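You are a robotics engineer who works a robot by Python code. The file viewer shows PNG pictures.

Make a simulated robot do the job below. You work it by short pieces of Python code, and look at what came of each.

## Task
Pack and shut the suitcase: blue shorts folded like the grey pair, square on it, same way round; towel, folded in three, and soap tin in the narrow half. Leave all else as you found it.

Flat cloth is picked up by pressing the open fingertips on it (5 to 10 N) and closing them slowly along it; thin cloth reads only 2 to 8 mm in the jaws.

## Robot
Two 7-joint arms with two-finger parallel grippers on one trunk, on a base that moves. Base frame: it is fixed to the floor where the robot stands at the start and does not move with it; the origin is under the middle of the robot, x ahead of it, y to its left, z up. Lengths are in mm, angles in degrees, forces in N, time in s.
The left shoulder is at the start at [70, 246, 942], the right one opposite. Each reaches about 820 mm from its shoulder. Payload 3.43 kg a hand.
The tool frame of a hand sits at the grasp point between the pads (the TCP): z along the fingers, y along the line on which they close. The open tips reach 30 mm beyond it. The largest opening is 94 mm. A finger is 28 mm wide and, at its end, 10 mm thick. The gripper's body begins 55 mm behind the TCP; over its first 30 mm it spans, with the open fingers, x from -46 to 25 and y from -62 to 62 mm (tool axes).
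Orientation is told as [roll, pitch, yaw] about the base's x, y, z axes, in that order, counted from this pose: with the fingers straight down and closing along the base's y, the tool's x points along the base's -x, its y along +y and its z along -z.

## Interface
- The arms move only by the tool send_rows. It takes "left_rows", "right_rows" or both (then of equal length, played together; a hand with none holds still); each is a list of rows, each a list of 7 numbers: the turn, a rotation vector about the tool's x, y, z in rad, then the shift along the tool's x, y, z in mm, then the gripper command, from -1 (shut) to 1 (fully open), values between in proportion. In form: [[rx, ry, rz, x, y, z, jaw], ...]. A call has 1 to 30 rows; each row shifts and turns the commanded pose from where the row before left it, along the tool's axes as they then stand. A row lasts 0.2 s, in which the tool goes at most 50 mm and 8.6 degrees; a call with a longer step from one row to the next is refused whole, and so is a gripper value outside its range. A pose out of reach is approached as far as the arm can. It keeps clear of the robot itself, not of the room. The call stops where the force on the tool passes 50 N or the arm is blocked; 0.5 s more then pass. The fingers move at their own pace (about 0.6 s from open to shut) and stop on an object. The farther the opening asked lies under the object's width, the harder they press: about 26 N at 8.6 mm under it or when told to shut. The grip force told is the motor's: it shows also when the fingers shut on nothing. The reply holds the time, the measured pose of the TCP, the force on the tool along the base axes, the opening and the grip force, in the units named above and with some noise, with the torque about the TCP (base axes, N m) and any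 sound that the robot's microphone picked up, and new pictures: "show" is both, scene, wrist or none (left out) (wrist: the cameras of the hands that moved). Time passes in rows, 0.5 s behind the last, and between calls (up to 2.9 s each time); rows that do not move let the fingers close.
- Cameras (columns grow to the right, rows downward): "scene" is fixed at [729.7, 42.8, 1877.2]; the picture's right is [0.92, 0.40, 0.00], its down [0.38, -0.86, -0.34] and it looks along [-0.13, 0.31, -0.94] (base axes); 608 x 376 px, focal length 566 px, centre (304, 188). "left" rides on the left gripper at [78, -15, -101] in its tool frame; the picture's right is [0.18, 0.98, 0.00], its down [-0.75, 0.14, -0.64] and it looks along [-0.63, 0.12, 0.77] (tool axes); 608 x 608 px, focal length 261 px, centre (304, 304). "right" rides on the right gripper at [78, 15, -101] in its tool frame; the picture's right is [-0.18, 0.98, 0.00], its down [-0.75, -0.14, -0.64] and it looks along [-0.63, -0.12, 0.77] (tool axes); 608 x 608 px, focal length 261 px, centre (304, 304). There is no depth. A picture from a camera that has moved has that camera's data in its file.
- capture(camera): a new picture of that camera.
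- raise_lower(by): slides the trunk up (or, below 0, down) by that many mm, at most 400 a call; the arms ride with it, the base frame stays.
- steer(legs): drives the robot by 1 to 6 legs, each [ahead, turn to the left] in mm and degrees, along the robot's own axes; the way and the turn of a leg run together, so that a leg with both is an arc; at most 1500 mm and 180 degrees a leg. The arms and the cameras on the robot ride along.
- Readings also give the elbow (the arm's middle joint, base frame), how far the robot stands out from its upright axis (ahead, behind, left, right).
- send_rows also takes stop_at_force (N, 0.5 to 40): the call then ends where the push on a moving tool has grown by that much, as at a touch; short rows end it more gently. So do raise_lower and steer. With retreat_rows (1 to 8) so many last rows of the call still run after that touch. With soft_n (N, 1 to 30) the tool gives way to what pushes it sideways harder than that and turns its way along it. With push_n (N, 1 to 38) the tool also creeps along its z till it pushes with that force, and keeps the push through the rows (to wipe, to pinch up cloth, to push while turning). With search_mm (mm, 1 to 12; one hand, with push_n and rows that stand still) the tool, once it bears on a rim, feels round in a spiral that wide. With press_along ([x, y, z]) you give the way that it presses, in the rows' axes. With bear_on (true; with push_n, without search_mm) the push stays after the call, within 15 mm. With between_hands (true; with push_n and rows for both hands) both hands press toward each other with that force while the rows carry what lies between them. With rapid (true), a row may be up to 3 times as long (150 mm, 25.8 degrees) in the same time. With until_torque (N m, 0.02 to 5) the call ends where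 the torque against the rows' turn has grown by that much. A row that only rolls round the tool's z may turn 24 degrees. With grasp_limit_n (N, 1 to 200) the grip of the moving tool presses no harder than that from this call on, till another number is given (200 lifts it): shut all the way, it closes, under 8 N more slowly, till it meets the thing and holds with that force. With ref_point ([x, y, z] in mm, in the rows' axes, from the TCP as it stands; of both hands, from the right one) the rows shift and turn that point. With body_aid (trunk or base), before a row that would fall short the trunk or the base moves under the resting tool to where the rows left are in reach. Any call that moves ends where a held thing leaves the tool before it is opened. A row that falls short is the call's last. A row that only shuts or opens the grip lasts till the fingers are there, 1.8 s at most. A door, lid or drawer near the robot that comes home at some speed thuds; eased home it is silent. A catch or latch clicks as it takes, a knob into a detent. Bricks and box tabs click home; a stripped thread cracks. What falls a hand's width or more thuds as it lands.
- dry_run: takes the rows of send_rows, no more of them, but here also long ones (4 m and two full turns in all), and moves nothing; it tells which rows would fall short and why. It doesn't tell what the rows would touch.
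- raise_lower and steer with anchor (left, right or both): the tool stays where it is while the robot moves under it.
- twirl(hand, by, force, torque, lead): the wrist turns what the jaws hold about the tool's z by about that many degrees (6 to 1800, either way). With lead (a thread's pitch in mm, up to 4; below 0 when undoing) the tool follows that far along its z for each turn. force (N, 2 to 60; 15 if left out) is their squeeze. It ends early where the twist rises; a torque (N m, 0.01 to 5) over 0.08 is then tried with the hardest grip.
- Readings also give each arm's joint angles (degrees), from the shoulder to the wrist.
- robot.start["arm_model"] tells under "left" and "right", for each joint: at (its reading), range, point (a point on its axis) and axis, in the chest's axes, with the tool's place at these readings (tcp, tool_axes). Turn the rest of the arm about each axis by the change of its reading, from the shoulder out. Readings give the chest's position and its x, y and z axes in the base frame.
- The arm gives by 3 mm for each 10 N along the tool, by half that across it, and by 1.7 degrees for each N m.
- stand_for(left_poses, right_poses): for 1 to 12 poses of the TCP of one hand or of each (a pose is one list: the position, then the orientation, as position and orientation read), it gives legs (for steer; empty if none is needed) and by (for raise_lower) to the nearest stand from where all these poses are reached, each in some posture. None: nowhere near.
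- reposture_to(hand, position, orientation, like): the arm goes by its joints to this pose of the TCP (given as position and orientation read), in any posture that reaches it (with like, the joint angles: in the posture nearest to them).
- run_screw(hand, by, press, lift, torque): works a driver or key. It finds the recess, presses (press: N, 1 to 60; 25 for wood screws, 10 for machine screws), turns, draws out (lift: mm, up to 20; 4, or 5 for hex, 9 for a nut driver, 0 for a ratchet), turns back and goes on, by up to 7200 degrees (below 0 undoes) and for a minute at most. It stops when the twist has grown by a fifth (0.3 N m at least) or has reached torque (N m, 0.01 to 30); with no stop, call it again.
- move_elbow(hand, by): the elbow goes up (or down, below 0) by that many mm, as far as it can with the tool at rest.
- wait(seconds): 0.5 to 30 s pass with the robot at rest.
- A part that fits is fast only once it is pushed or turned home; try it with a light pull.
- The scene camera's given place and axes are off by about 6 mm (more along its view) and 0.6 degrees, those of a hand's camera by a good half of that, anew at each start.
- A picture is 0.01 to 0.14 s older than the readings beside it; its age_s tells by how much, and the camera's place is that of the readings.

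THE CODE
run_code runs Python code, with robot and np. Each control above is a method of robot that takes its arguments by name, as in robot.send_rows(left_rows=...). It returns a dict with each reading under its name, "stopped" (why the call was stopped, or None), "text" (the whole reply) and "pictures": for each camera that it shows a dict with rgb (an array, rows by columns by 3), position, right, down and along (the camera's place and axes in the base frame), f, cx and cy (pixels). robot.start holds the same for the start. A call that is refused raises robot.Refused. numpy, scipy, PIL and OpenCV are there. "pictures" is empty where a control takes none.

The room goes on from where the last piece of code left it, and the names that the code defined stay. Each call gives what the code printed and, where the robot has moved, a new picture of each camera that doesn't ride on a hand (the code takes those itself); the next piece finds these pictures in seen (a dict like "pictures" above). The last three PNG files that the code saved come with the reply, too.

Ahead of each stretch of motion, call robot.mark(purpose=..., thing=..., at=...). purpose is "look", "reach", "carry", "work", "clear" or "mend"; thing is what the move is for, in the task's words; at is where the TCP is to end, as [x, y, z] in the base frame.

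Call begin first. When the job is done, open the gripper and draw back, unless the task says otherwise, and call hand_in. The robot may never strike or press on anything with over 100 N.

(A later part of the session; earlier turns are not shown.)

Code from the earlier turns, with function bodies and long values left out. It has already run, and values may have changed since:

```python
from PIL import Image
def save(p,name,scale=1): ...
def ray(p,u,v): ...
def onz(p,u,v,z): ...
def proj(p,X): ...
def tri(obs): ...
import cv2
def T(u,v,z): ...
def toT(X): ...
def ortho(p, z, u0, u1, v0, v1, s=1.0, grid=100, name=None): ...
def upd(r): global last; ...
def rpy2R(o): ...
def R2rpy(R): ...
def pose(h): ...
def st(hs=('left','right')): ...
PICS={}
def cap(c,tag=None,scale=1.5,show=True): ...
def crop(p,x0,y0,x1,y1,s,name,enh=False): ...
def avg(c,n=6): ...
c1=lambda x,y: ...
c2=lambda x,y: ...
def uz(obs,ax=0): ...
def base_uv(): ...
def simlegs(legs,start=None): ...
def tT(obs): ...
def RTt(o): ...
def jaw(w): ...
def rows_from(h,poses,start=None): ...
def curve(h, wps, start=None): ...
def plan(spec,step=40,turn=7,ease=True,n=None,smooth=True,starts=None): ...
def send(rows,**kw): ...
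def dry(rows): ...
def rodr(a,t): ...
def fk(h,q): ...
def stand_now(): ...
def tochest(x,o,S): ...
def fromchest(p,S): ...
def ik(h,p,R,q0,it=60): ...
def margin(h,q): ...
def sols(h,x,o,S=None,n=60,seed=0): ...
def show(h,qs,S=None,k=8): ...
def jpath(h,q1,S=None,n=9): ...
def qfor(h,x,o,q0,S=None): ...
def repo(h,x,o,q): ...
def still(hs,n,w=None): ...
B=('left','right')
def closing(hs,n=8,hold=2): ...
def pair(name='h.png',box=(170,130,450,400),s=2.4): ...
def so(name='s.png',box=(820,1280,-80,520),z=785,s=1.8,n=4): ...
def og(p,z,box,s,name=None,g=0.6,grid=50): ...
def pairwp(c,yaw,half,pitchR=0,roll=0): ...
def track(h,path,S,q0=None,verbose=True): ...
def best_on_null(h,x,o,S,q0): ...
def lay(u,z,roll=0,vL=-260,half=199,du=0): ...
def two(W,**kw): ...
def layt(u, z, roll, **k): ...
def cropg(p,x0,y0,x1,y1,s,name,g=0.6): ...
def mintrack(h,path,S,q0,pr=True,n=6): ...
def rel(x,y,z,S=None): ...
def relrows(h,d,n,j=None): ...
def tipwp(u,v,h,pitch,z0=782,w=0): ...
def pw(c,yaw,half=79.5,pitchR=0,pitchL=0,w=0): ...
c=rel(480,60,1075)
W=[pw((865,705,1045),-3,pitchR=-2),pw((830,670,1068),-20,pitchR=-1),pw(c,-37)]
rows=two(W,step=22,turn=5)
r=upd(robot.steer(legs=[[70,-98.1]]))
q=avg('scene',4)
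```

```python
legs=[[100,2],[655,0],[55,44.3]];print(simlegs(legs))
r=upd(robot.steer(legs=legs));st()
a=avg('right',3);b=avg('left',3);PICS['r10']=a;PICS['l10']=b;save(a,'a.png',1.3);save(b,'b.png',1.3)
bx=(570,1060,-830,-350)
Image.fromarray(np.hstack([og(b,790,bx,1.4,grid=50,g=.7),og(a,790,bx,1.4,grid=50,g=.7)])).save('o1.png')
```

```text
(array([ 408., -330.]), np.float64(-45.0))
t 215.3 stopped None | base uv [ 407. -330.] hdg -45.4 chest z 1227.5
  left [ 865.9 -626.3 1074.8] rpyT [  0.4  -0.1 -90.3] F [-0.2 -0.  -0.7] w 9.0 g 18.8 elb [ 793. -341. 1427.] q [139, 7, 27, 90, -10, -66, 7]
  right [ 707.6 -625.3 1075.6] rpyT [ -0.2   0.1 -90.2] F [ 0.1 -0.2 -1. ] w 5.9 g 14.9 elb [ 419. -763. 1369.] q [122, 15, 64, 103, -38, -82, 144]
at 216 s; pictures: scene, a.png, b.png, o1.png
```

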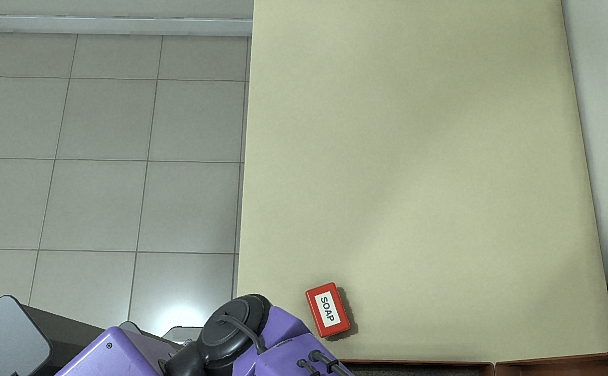

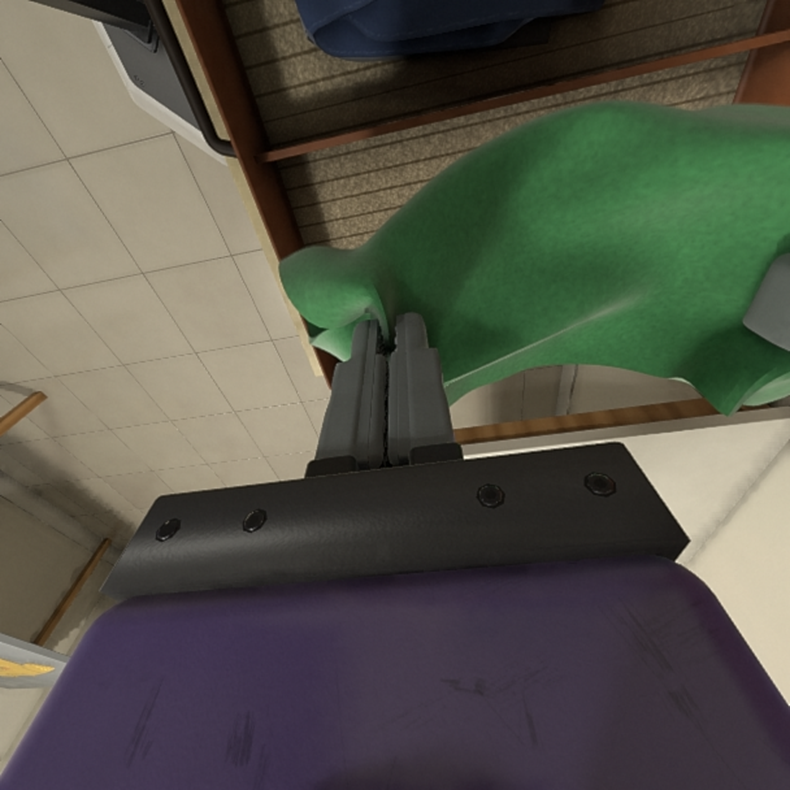

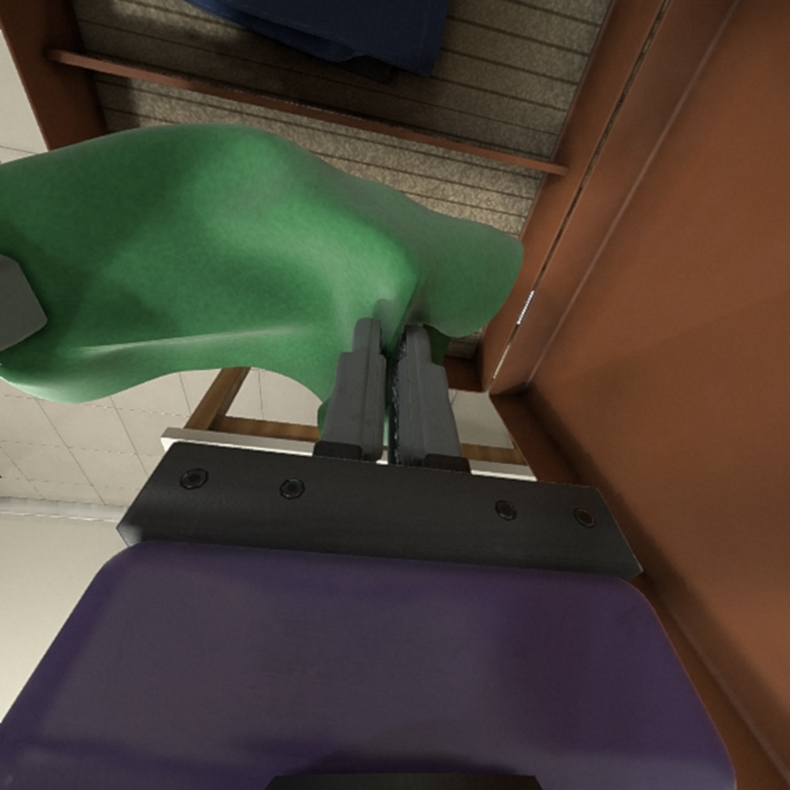

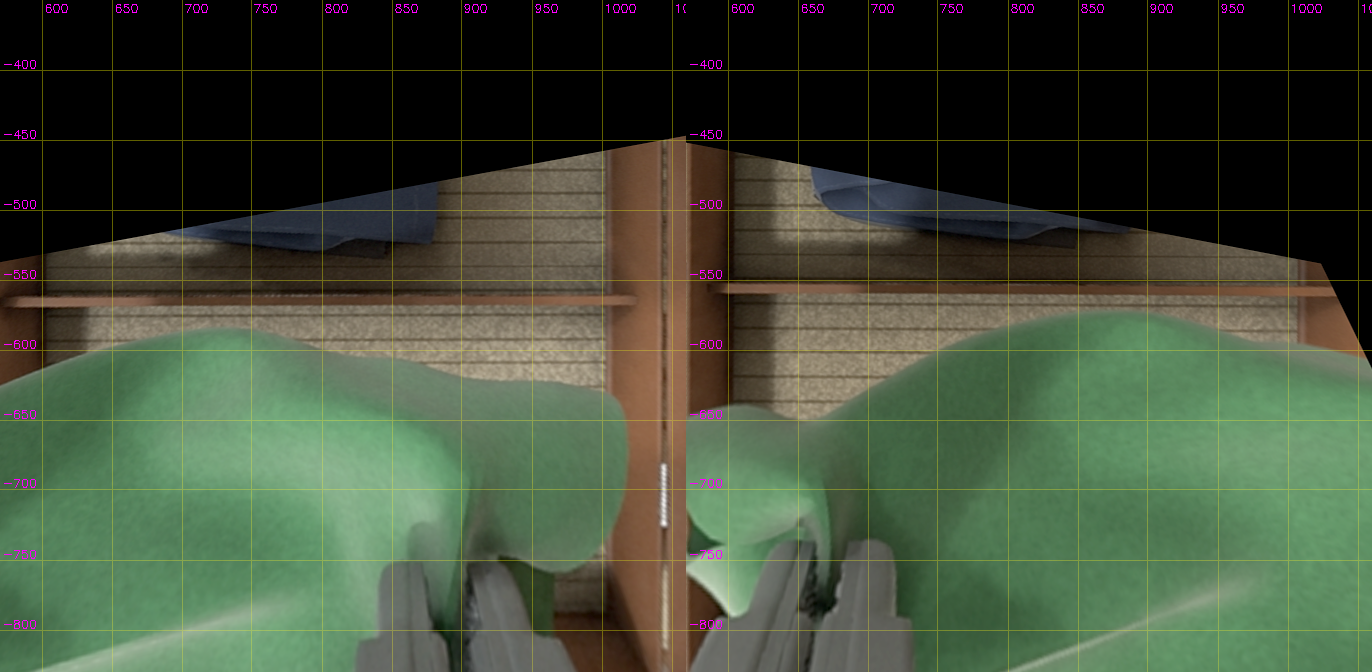

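```python
W=[pw((835,-664,1025),-90),pw((845,-671,960),-90),pw((845,-671,900),-90)]
rows=two(W,step=25,turn=5);r=dry(rows)
r2_=dry(two(W+[pw((845,-640,880),-90),pw((845,-671,828),-90),pw((845,-671,828),-90,half=99)],step=25,turn=5))
if 'short' not in r['text']:
    send(rows);st();cap('right','a',1.3);cap('left','b',1.3)
```

```text
10 rows: every row is in reach
14 rows: every row is in reach
left joints allow a turn about the tool's z of: [190.0, -200.0]
right joints allow a turn about the tool's z of: [70.0, -310.0]
t 218.3 stopped None | base uv [ 407. -330.] hdg -45.4 chest z 1227.4
  left [ 924.  -671.1  900.4] rpyT [  0.3   0.1 -90. ] F [-0.3 -0.1 -0.4] w 9.0 g 19.6 elb [ 824. -415. 1283.] q [106, 0, 23, 61, -14, -59, -2]
  right [ 764.9 -671.2  899.6] rpyT [  0.1   0.2 -89.9] F [-0.  -0.1  0.1] w 5.9 g 14.7 elb [ 483. -756. 1253.] q [98, 5, 56, 80, -54, -70, 131]
at 218 s; pictures: scene, a.png, b.png
```

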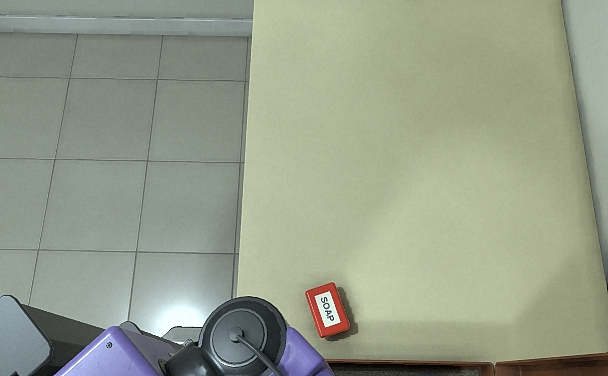

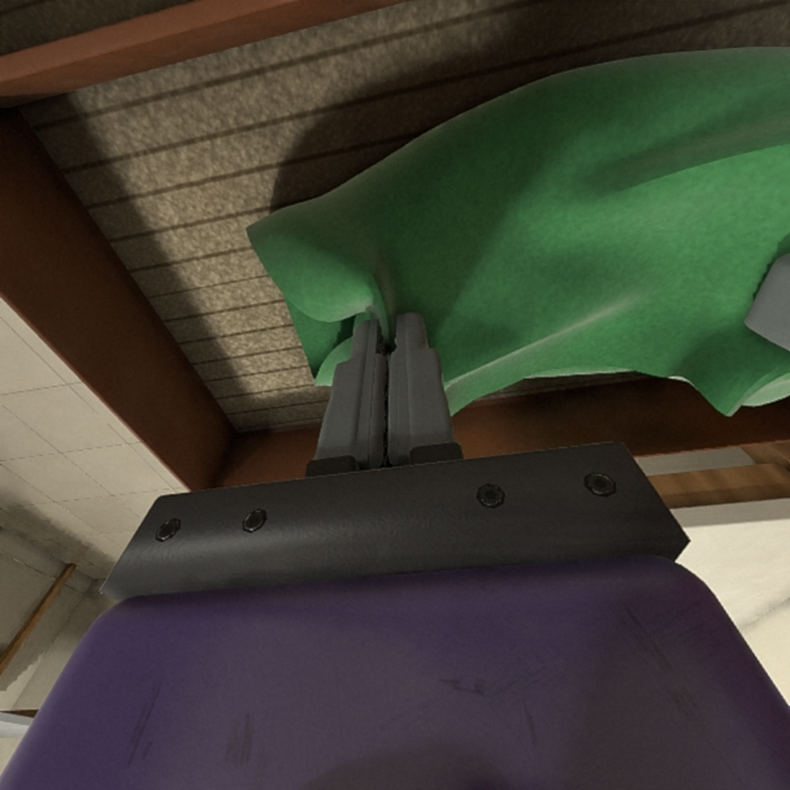

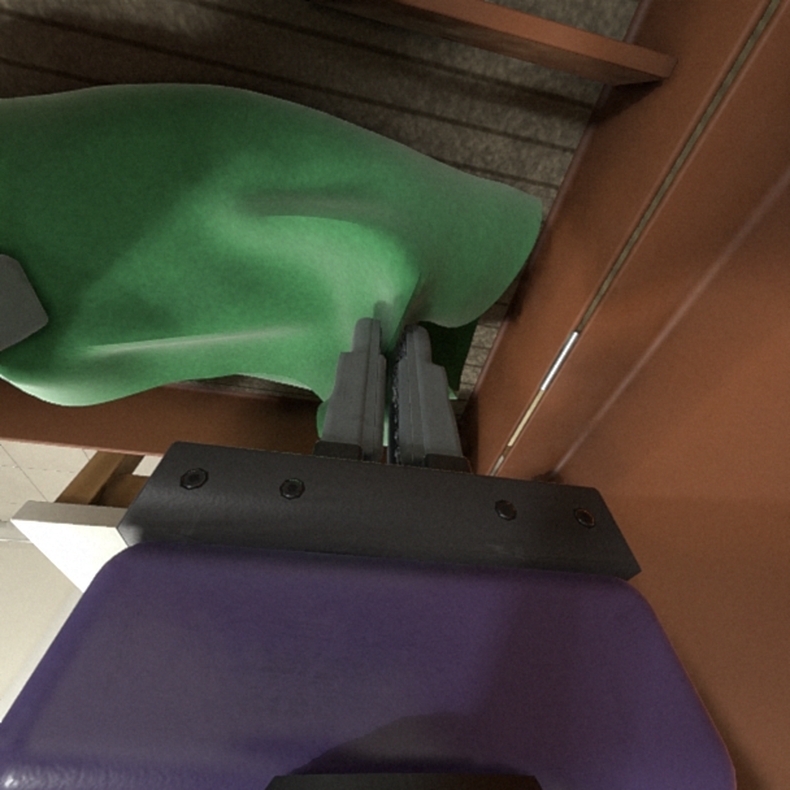

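```python
W=[pw((845,-641,884),-90),pw((845,-655,858),-90),pw((845,-671,834),-90)]
rows=two(W,step=10,turn=5);send(rows);st();cap('right','a',1.3);cap('left','b',1.3);
```

```text
left joints allow a turn about the tool's z of: [180.0, -200.0]
right joints allow a turn about the tool's z of: [70.0, -310.0]
t 221.1 stopped None | base uv [ 407. -330.] hdg -45.4 chest z 1227.3
  left [ 923.9 -670.3  835.4] rpyT [ -0.2   0.1 -90. ] F [-0.9  0.5  3.2] w 9.0 g 18.6 elb [ 821. -425. 1227.] q [95, -2, 22, 52, -15, -57, -5]
  right [ 766.  -670.4  837.7] rpyT [  0.2  -0.5 -90. ] F [-1.1  0.4  6.3] w 5.3 g 26.2 elb [ 497. -744. 1214.] q [91, 1, 52, 72, -59, -64, 129]
at 221 s; pictures: scene, a.png, b.png
```

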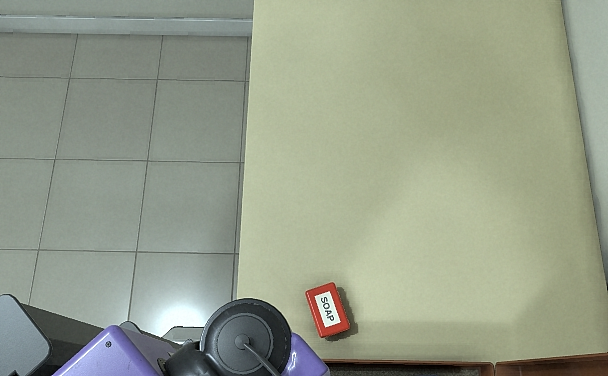

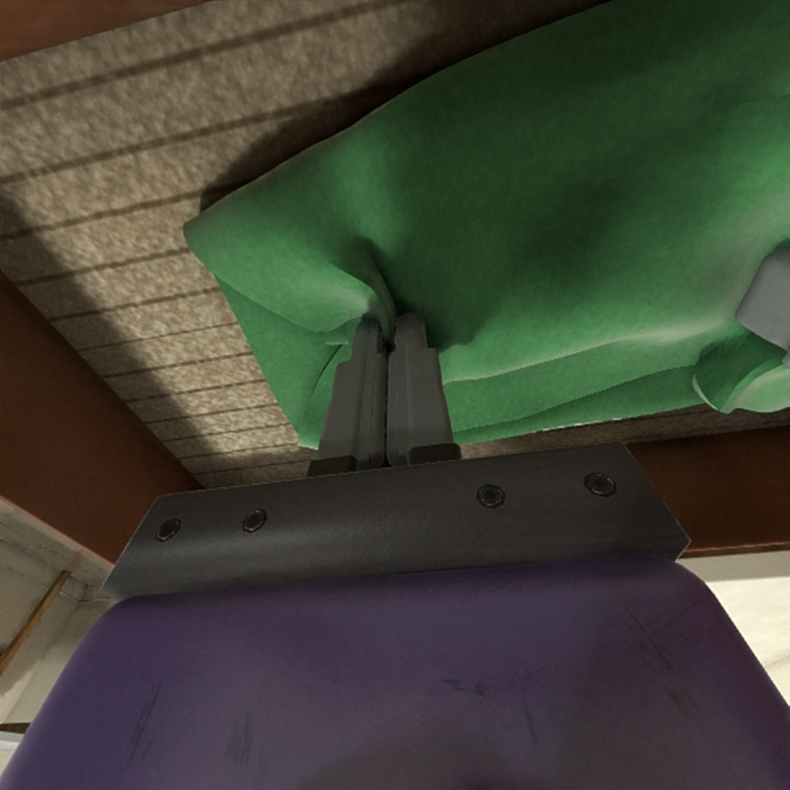

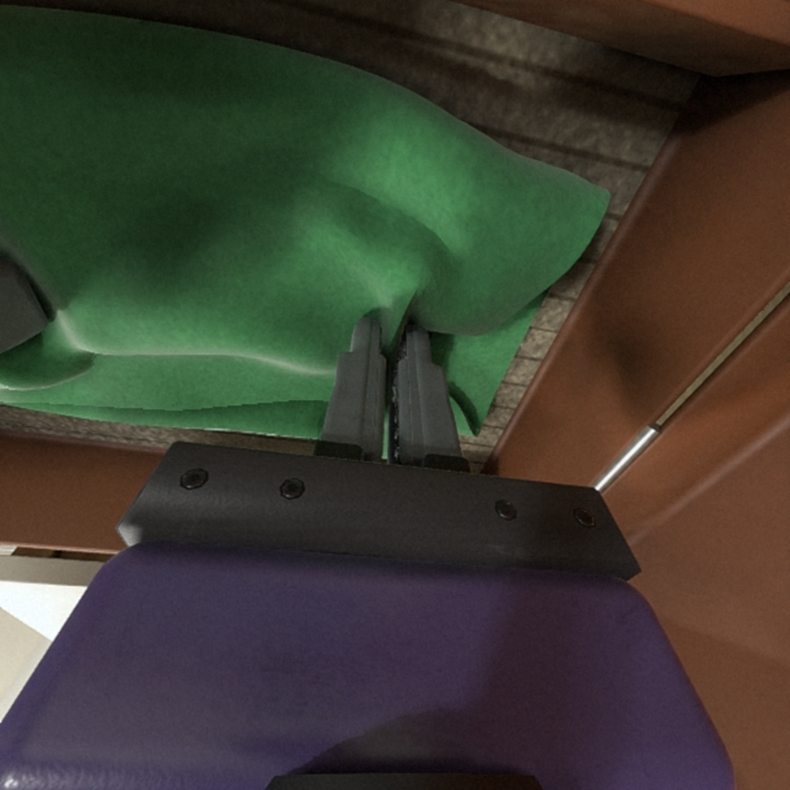

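```python
robot.mark(purpose='clear',thing='folded towel, spread its ends and let go',at=T(746,-671,900).tolist())
n=7;js=np.linspace(jaw(10),jaw(60),n)
rows={h+'_rows':[[0,0,0,0,sg*18/n,0,float(j)] for j in js] for h,sg in (('left',1),('right',-1))}
send(rows,push_n=3);st();cap('right','a',1.3);cap('left','b',1.3);
```

```text
left joints allow a turn about the tool's z of: [180.0, -200.0]
right joints allow a turn about the tool's z of: [70.0, -310.0]
t 223.2 stopped None | base uv [ 407. -330.] hdg -45.4 chest z 1227.1
  left [ 942.  -670.7  834.1] rpyT [ -0.4   0.1 -90.1] F [-0.7  0.1  0.9] w 60.5 g 0.0 elb [ 823. -422. 1215.] q [93, -1, 23, 46, -14, -60, -7]
  right [ 748.1 -671.1  836. ] rpyT [ -0.1  -0.3 -90. ] F [ 0.4 -0.6  0.7] w 60.5 g 0.1 elb [ 489. -752. 1223.] q [93, 3, 51, 78, -60, -62, 131]
at 223 s; pictures: scene, a.png, b.png
```

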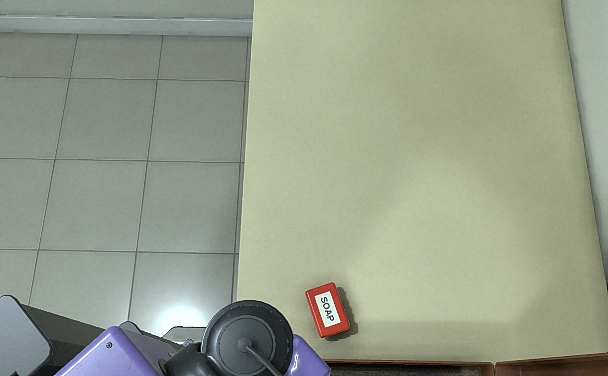

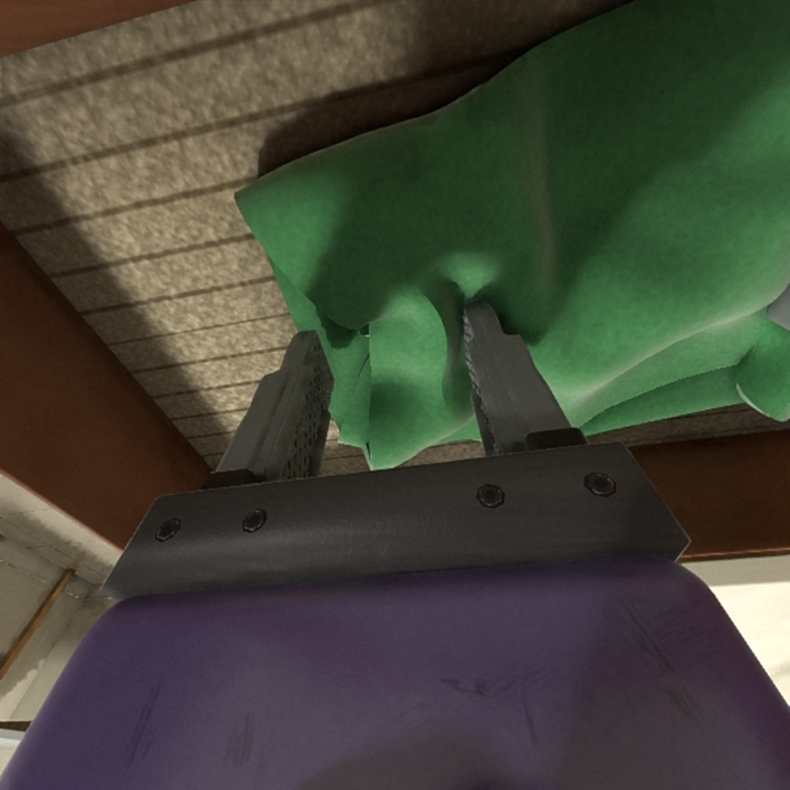

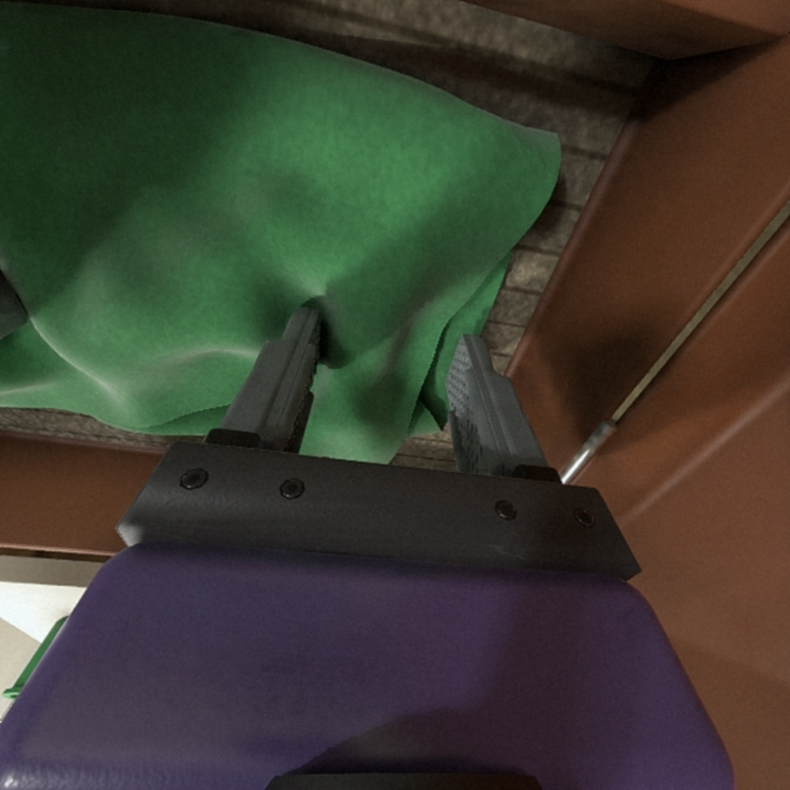

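```python
rows=plan({'left':[((940,-671,870),None,62),((900,-660,985),(0,0,-80),94)],'right':[((748,-671,870),None,62),((690,-690,975),(0,0,-35),94)]},step=35)
r=dry(rows)
if 'short' not in r['text']:
    send(rows);st()
    a=avg('right',5);b=avg('left',5);PICS['r11']=a;PICS['l11']=b;save(a,'a.png',1.5);save(b,'b.png',1.5)
    bx=(590,1030,-800,-530)
    Image.fromarray(np.vstack([og(b,802,bx,2.2,grid=50,g=.7),og(a,802,bx,2.2,grid=50,g=.7)])).save('o1.png')
```

```text
10 rows: every row is in reach
left joints allow a turn about the tool's z of: [210.0, -140.0]
right joints allow a turn about the tool's z of: [140.0, -270.0]
t 225.9 stopped None | base uv [ 407. -330.] hdg -45.4 chest z 1226.8
  left [ 900.2 -659.8  984.7] rpyT [  0.1  -0.3 -79.7] F [ 0.1 -0.  -0.1] w 91.5 g 0.2 elb [ 806. -395. 1360.] q [123, 0, 22, 76, -8, -60, 9]
  right [ 689.8 -690.4  974.5] rpyT [  0.1   0.1 -34.9] F [ 0.3  0.5 -0.4] w 92.4 g 0.2 elb [ 401. -808. 1290.] q [106, 24, 63, 103, -57, -79, 85]
at 226 s; pictures: scene, a.png, b.png, o1.png
```

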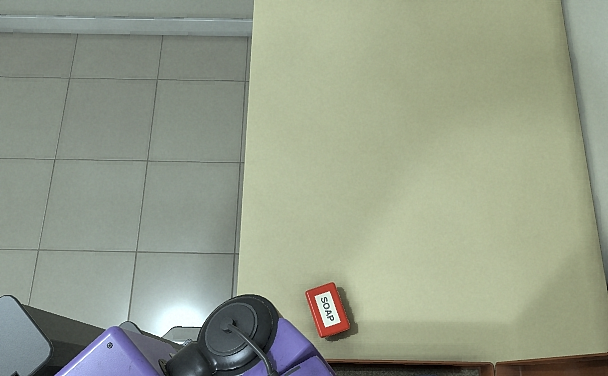

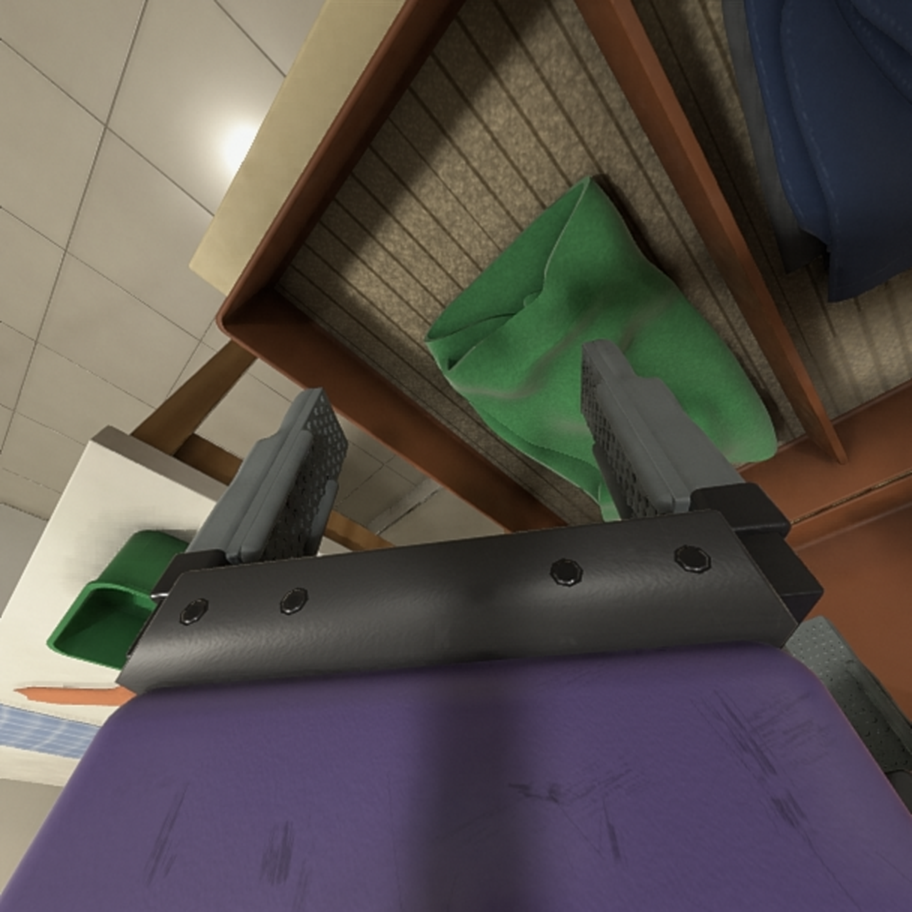

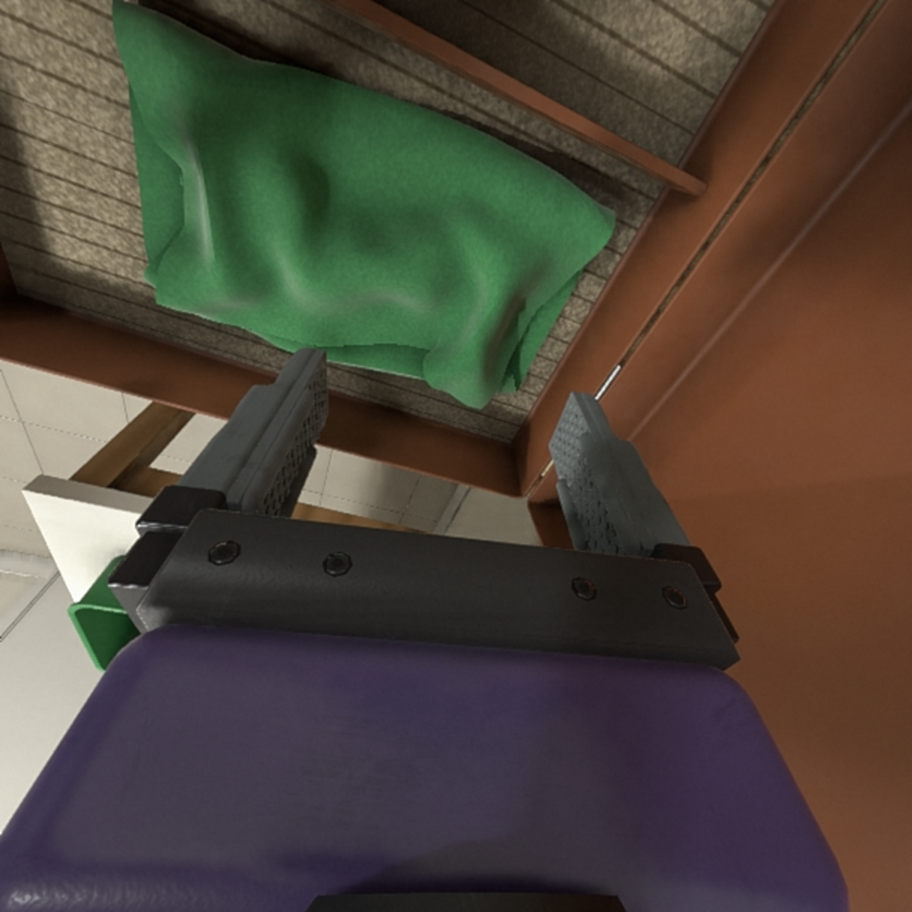

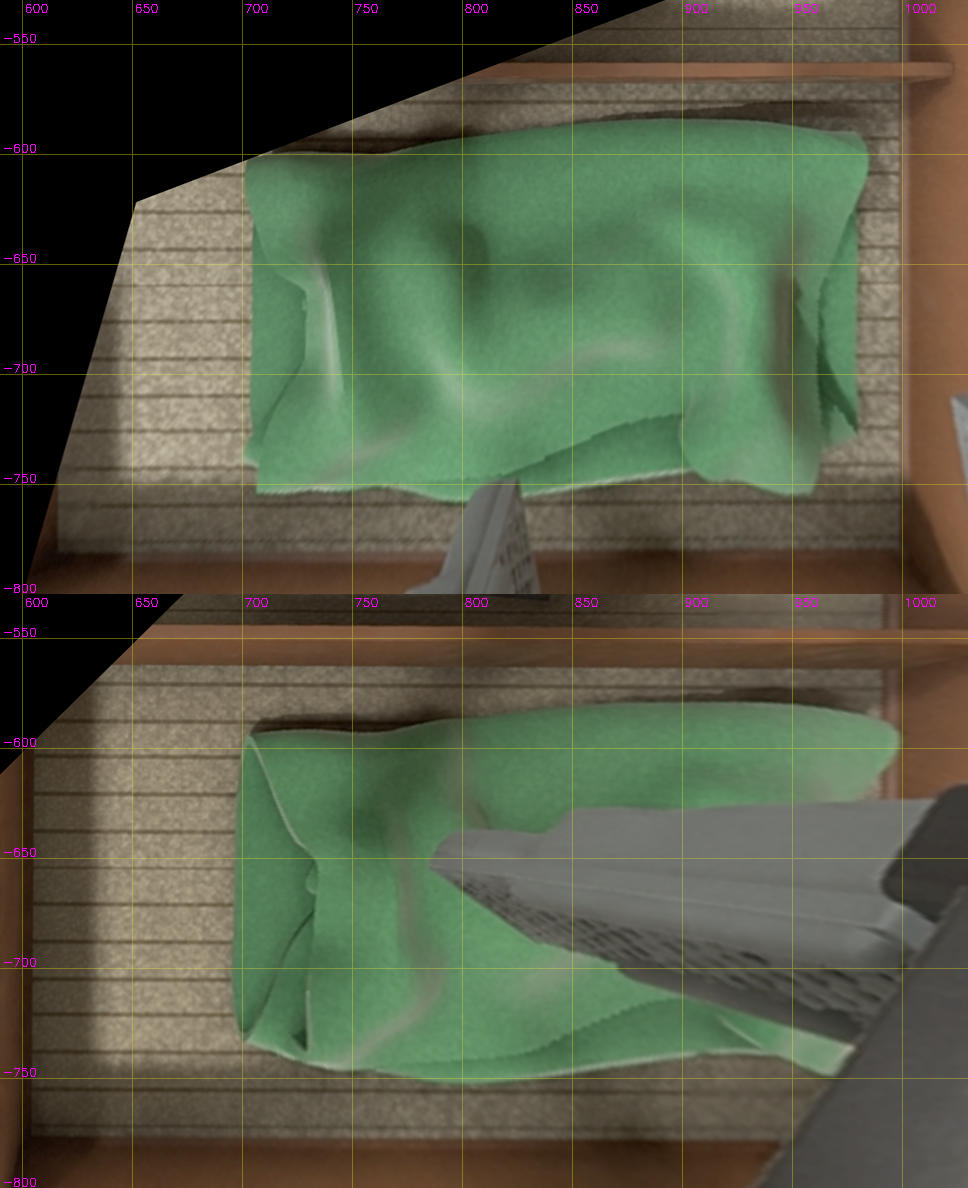

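```python
a=avg('right',12);b=avg('left',12);PICS['r11']=a;PICS['l11']=b
cropg(a,270,105,430,285,6.5,'c1.png',.9);cropg(b,65,0,425,285,3.8,'c2.png',.9);cropg(a,470,0,608,215,5,'c3.png',.6)
```

```text
at 226 s; pictures: c1.png, c2.png, c3.png
```

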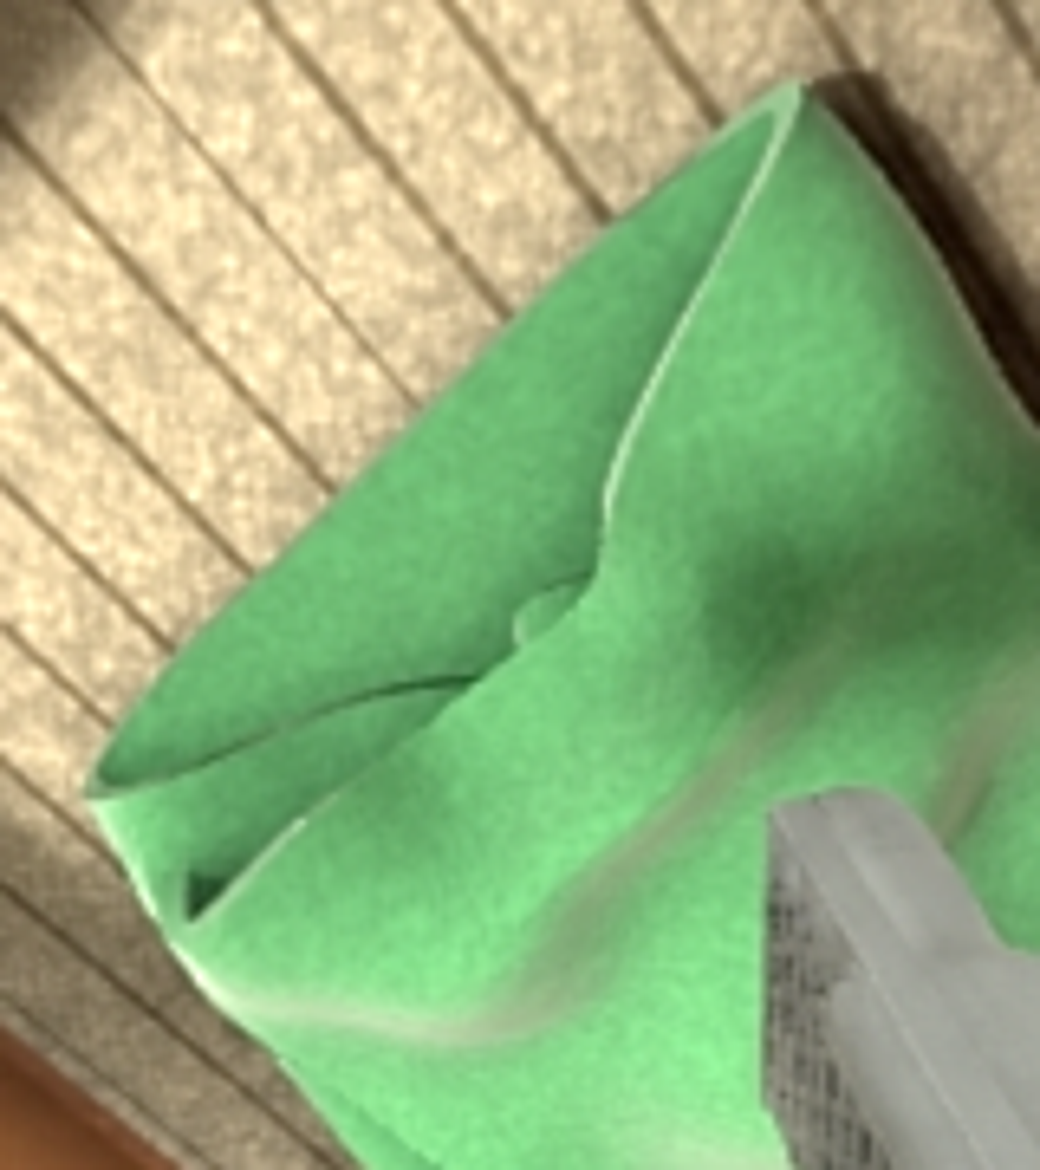

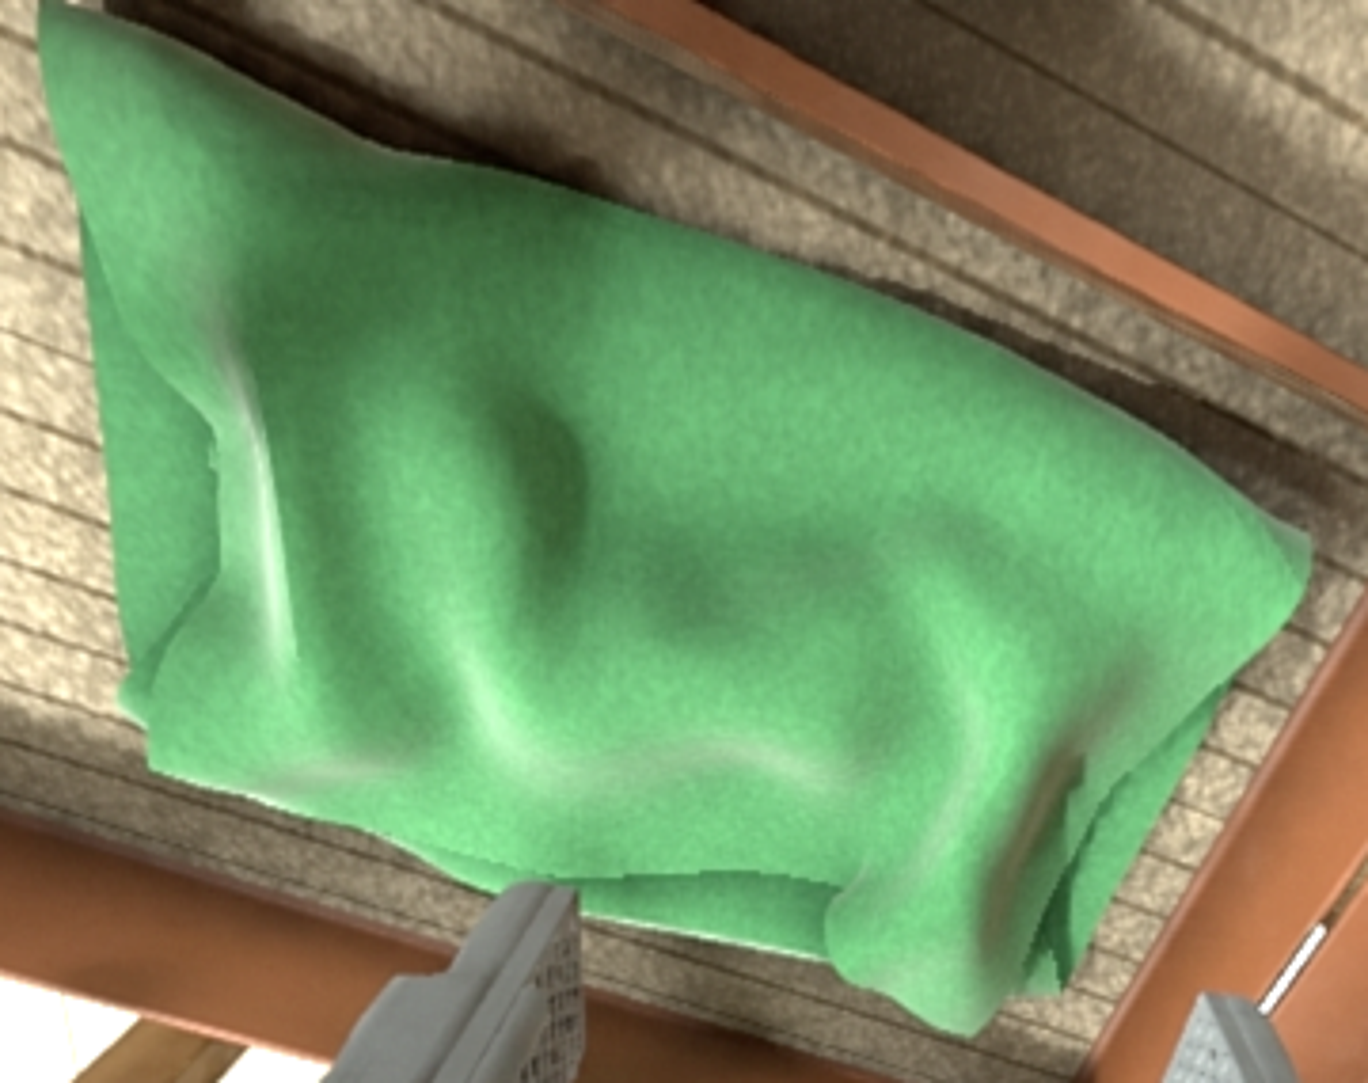

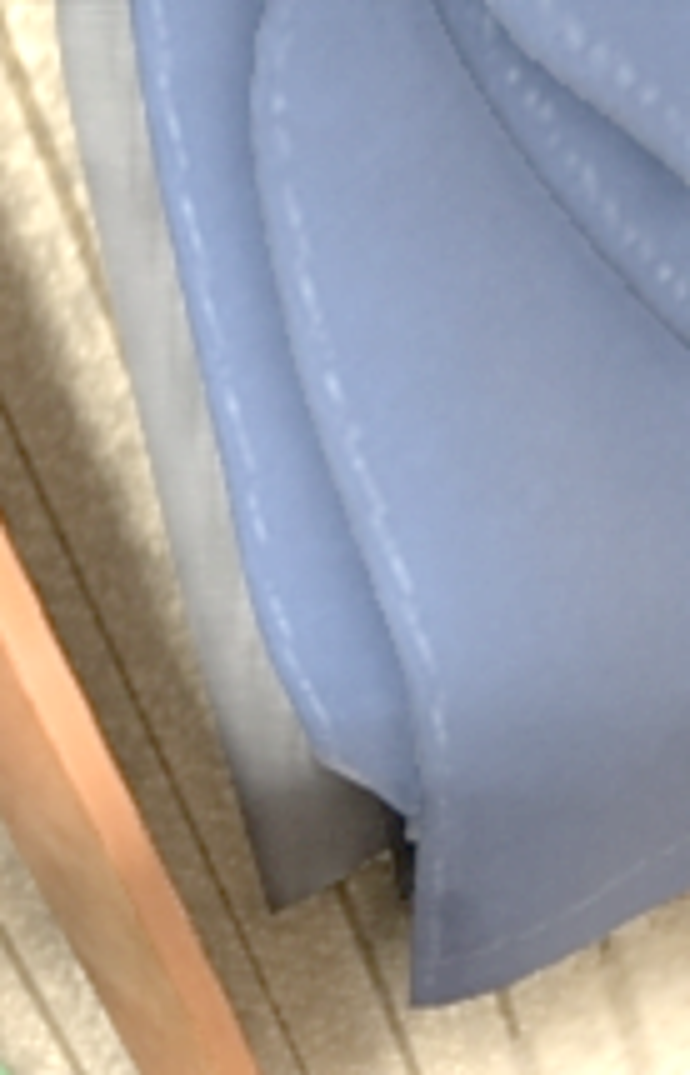

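```python
def shifted(p,dx,dy):
    q=dict(p);q['cx']=p['cx']+dx;q['cy']=p['cy']+dy;return q
def hp(p,z,box,s):
    im=ortho(p,z,*box,s,grid=0).astype(np.float32)[...,1];g=cv2.GaussianBlur(im,(0,0),0.6*s);m=cv2.GaussianBlur(im,(0,0),3*s)
    return np.clip((g-m)/(m+5),-.06,.06)
def ncc(A,B_,sg):
    f=lambda x:cv2.GaussianBlur(x,(0,0),sg);return f(A*B_)/np.sqrt(f(A*A)*f(B_*B_)+1e-12)
def sweep(p,q,box,zs,s=1,sg=5):
    C=np.stack([ncc(hp(p,z,box,s),hp(q,z,box,s),sg*s) for z in zs]);return C
best=[]
for dx in np.arange(-8,8.1,1):
    for dy in np.arange(-8,8.1,1):
        q=shifted(b,dx,dy);box=(700,790,-740,-600)
        C=sweep(a,q,box,np.arange(792,830,2.),1,6);best.append((C.max(0).mean(),dx,dy))
best.sort(reverse=True);print(best[:8])
```

```text
[(np.float32(0.41602004), np.float64(0.0), np.float64(8.0)), (np.float32(0.41494152), np.float64(-1.0), np.float64(7.0)), (np.float32(0.41469234), np.float64(0.0), np.float64(7.0)), (np.float32(0.4130063), np.float64(-1.0), np.float64(8.0)), (np.float32(0.4080971), np.float64(-1.0), np.float64(6.0)), (np.float32(0.40510675), np.float64(1.0), np.float64(8.0)), (np.float32(0.40438268), np.float64(-2.0), np.float64(7.0)), (np.float32(0.40382588), np.float64(-1.0), np.float64(5.0))]
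at 226 s; pictures: none, as the robot has not moved
```

```python
robot.mark(purpose='look',thing='folded towel, inner flap',at=T(855,-660,985).tolist())
rows=plan({'left':[((855,-660,985),None,None)]},step=25);send(rows);st(['left'])
b2=avg('left',12);PICS['l12']=b2
def heightmap(p,q,box,zs,sg=4,s=1.0,cal=True):
    best=(0,0,0)
    if cal:
        L=[(sweep(p,shifted(q,0,dy),box,zs[::3],1,6).max(0).mean(),0,dy) for dy in np.arange(-1.5,1.6,.5)];best=max(L);print(best)
    C=sweep(p,shifted(q,best[1],best[2]),box,zs,s,sg);k=C.argmax(0);return zs[k],C.max(0)
import matplotlib;matplotlib.use('Agg');import matplotlib.pyplot as plt
def showh(H,Cf,box,name,lo=786,hi=830):
    plt.figure(figsize=(13,8));plt.imshow(np.where(Cf>.45,H,np.nan),extent=box,vmin=lo,vmax=hi,cmap='turbo');plt.colorbar();plt.grid(alpha=.3);plt.tight_layout();plt.savefig(name,dpi=95);plt.close()
box=(660,1005,-780,-565);zs=np.arange(780,840,.75)
H,Cf=heightmap(b,b2,box,zs);showh(H,Cf,box,'hm.png');save(b2,'b.png',1.5)
```

```text
left joints allow a turn about the tool's z of: [220.0, -90.0]
t 227.0 stopped None | base uv [ 407. -330.] hdg -45.4 chest z 1226.8
  left [ 855.4 -659.3  984.5] rpyT [  0.2  -0.3 -79.8] F [ 0.3  0.1 -0.1] w 91.5 g 0.1 elb [ 786. -399. 1377.] q [127, -3, 23, 83, -8, -56, 13]
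Traceback (most recent call last):
  File "code76", line 10, in <module>
    import matplotlib;matplotlib.use('Agg');import matplotlib.pyplot as plt
    ^^^^^^^^^^^^^^^^^
ModuleNotFoundError: No module named 'matplotlib'
at 227 s; pictures: scene
```

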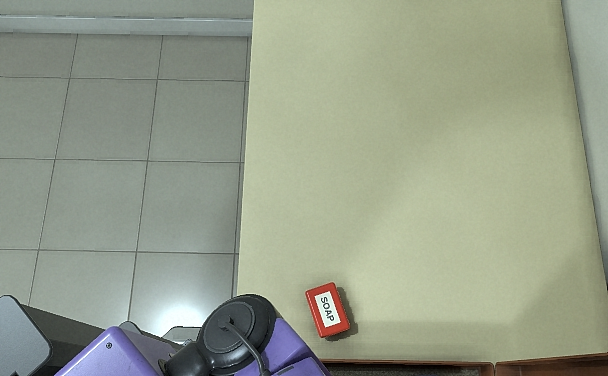

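```python
def showh(H,Cf,box,name,lo=786,hi=836,s=3.4):
    x=np.clip((H-lo)/(hi-lo),0,1);im=cv2.applyColorMap((x*255).astype(np.uint8),cv2.COLORMAP_TURBO)[...,::-1].copy();im[Cf<.45]=0
    im=cv2.resize(im,None,fx=s,fy=s,interpolation=cv2.INTER_NEAREST)
    for u in np.arange(np.ceil(box[0]/25)*25,box[1]-5,25):
        for v in np.arange(np.ceil(box[2]/20)*20+10,box[3],20):
            i,j=int(box[3]-v),int(u-box[0])
            if Cf[i,j]>.45: cv2.putText(im,'%d'%(round(H[i,j])%100),(int(j*s)-8,int(i*s)+4),0,.45,(255,255,255),1)
    for u in np.arange(np.ceil(box[0]/50)*50,box[1],50): cv2.putText(im,'%d'%u,(int((u-box[0])*s)-12,12),0,.45,(255,0,255),1)
    for v in np.arange(np.ceil(box[2]/50)*50,box[3],50): cv2.putText(im,'%d'%v,(0,int((box[3]-v)*s)+4),0,.45,(255,0,255),1)
    Image.fromarray(im).save(name)
box=(660,1005,-780,-565);zs=np.arange(780,845,.75)
H,Cf=heightmap(b,b2,box,zs);showh(H,Cf,box,'hm.png');og(b2,808,box,3.4,'o1.png',g=.8);
```

```text
(np.float32(0.7815521), 0, np.float64(0.0))
at 227 s; pictures: hm.png, o1.png
```

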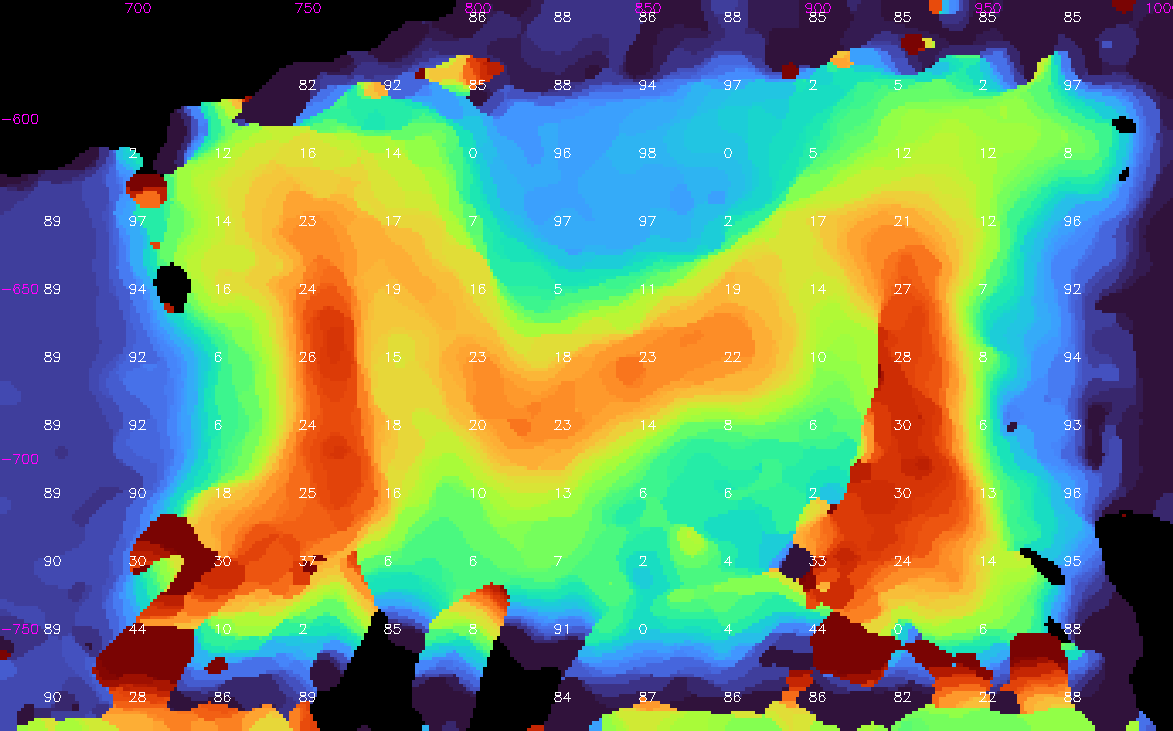

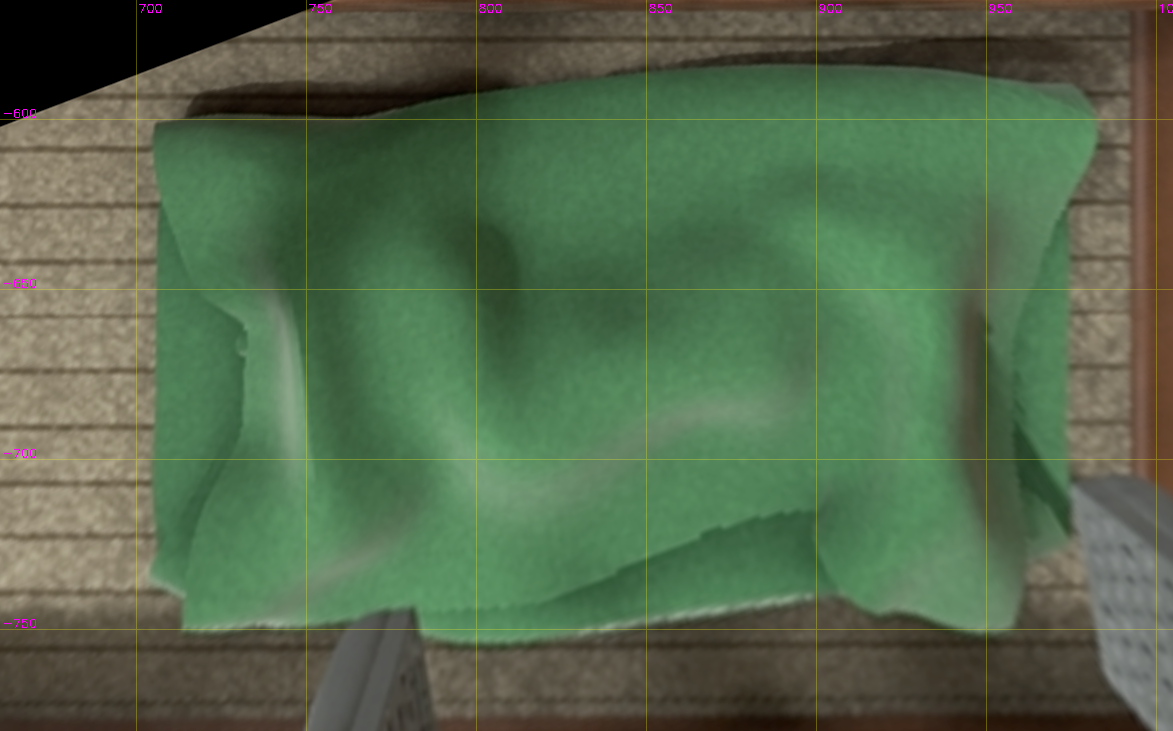

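```python
robot.mark(purpose='mend',thing='towel, let the inner flap hang out and lay it again',at=T(925,-718,830).tolist())
rows=plan({'left':[((920,-712,910),(0,0,-89),56),((925,-718,870),(0,0,-90),54),((925,-718,838),(0,0,-90),54)],'right':[((742,-718,910),(0,0,-84),56),((748,-722,870),(0,0,-90),54),((748,-722,838),(0,0,-90),54)]},step=30)
r=dry(rows)
if 'short' not in r['text']:
    send(rows);send(still(B,6),push_n=9);st();cap('right','a',1.3);cap('left','b',1.3)
```

```text
11 rows: every row is in reach
left joints allow a turn about the tool's z of: [170.0, -180.0]
right joints allow a turn about the tool's z of: [90.0, -300.0]
left hand out of reach, approached as far as the arm can: row 3 (row 3: the arm is stretched; short by 0.0 mm and 0.0 degrees)
left joints allow a turn about the tool's z of: [160.0, -180.0]
right joints allow a turn about the tool's z of: [90.0, -300.0]
t 231.2 stopped None | base uv [ 407. -330.] hdg -45.4 chest z 1227.1
  left [ 923.8 -717.3  832. ] rpyT [ -0.3  -0.1 -89.8] F [-1.1  0.1  3.6] w 53.3 g 0.9 elb [ 775. -443. 1144.] q [79, -10, 23, 16, -6, -76, -5]
  right [ 747.9 -721.5  829.3] rpyT [  0.2  -0.1 -90.1] F [-0.4 -0.   2.5] w 53.6 g 0.0 elb [ 477. -764. 1213.] q [91, 6, 51, 72, -58, -62, 122]
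at 231 s; pictures: scene, a.png, b.png
```

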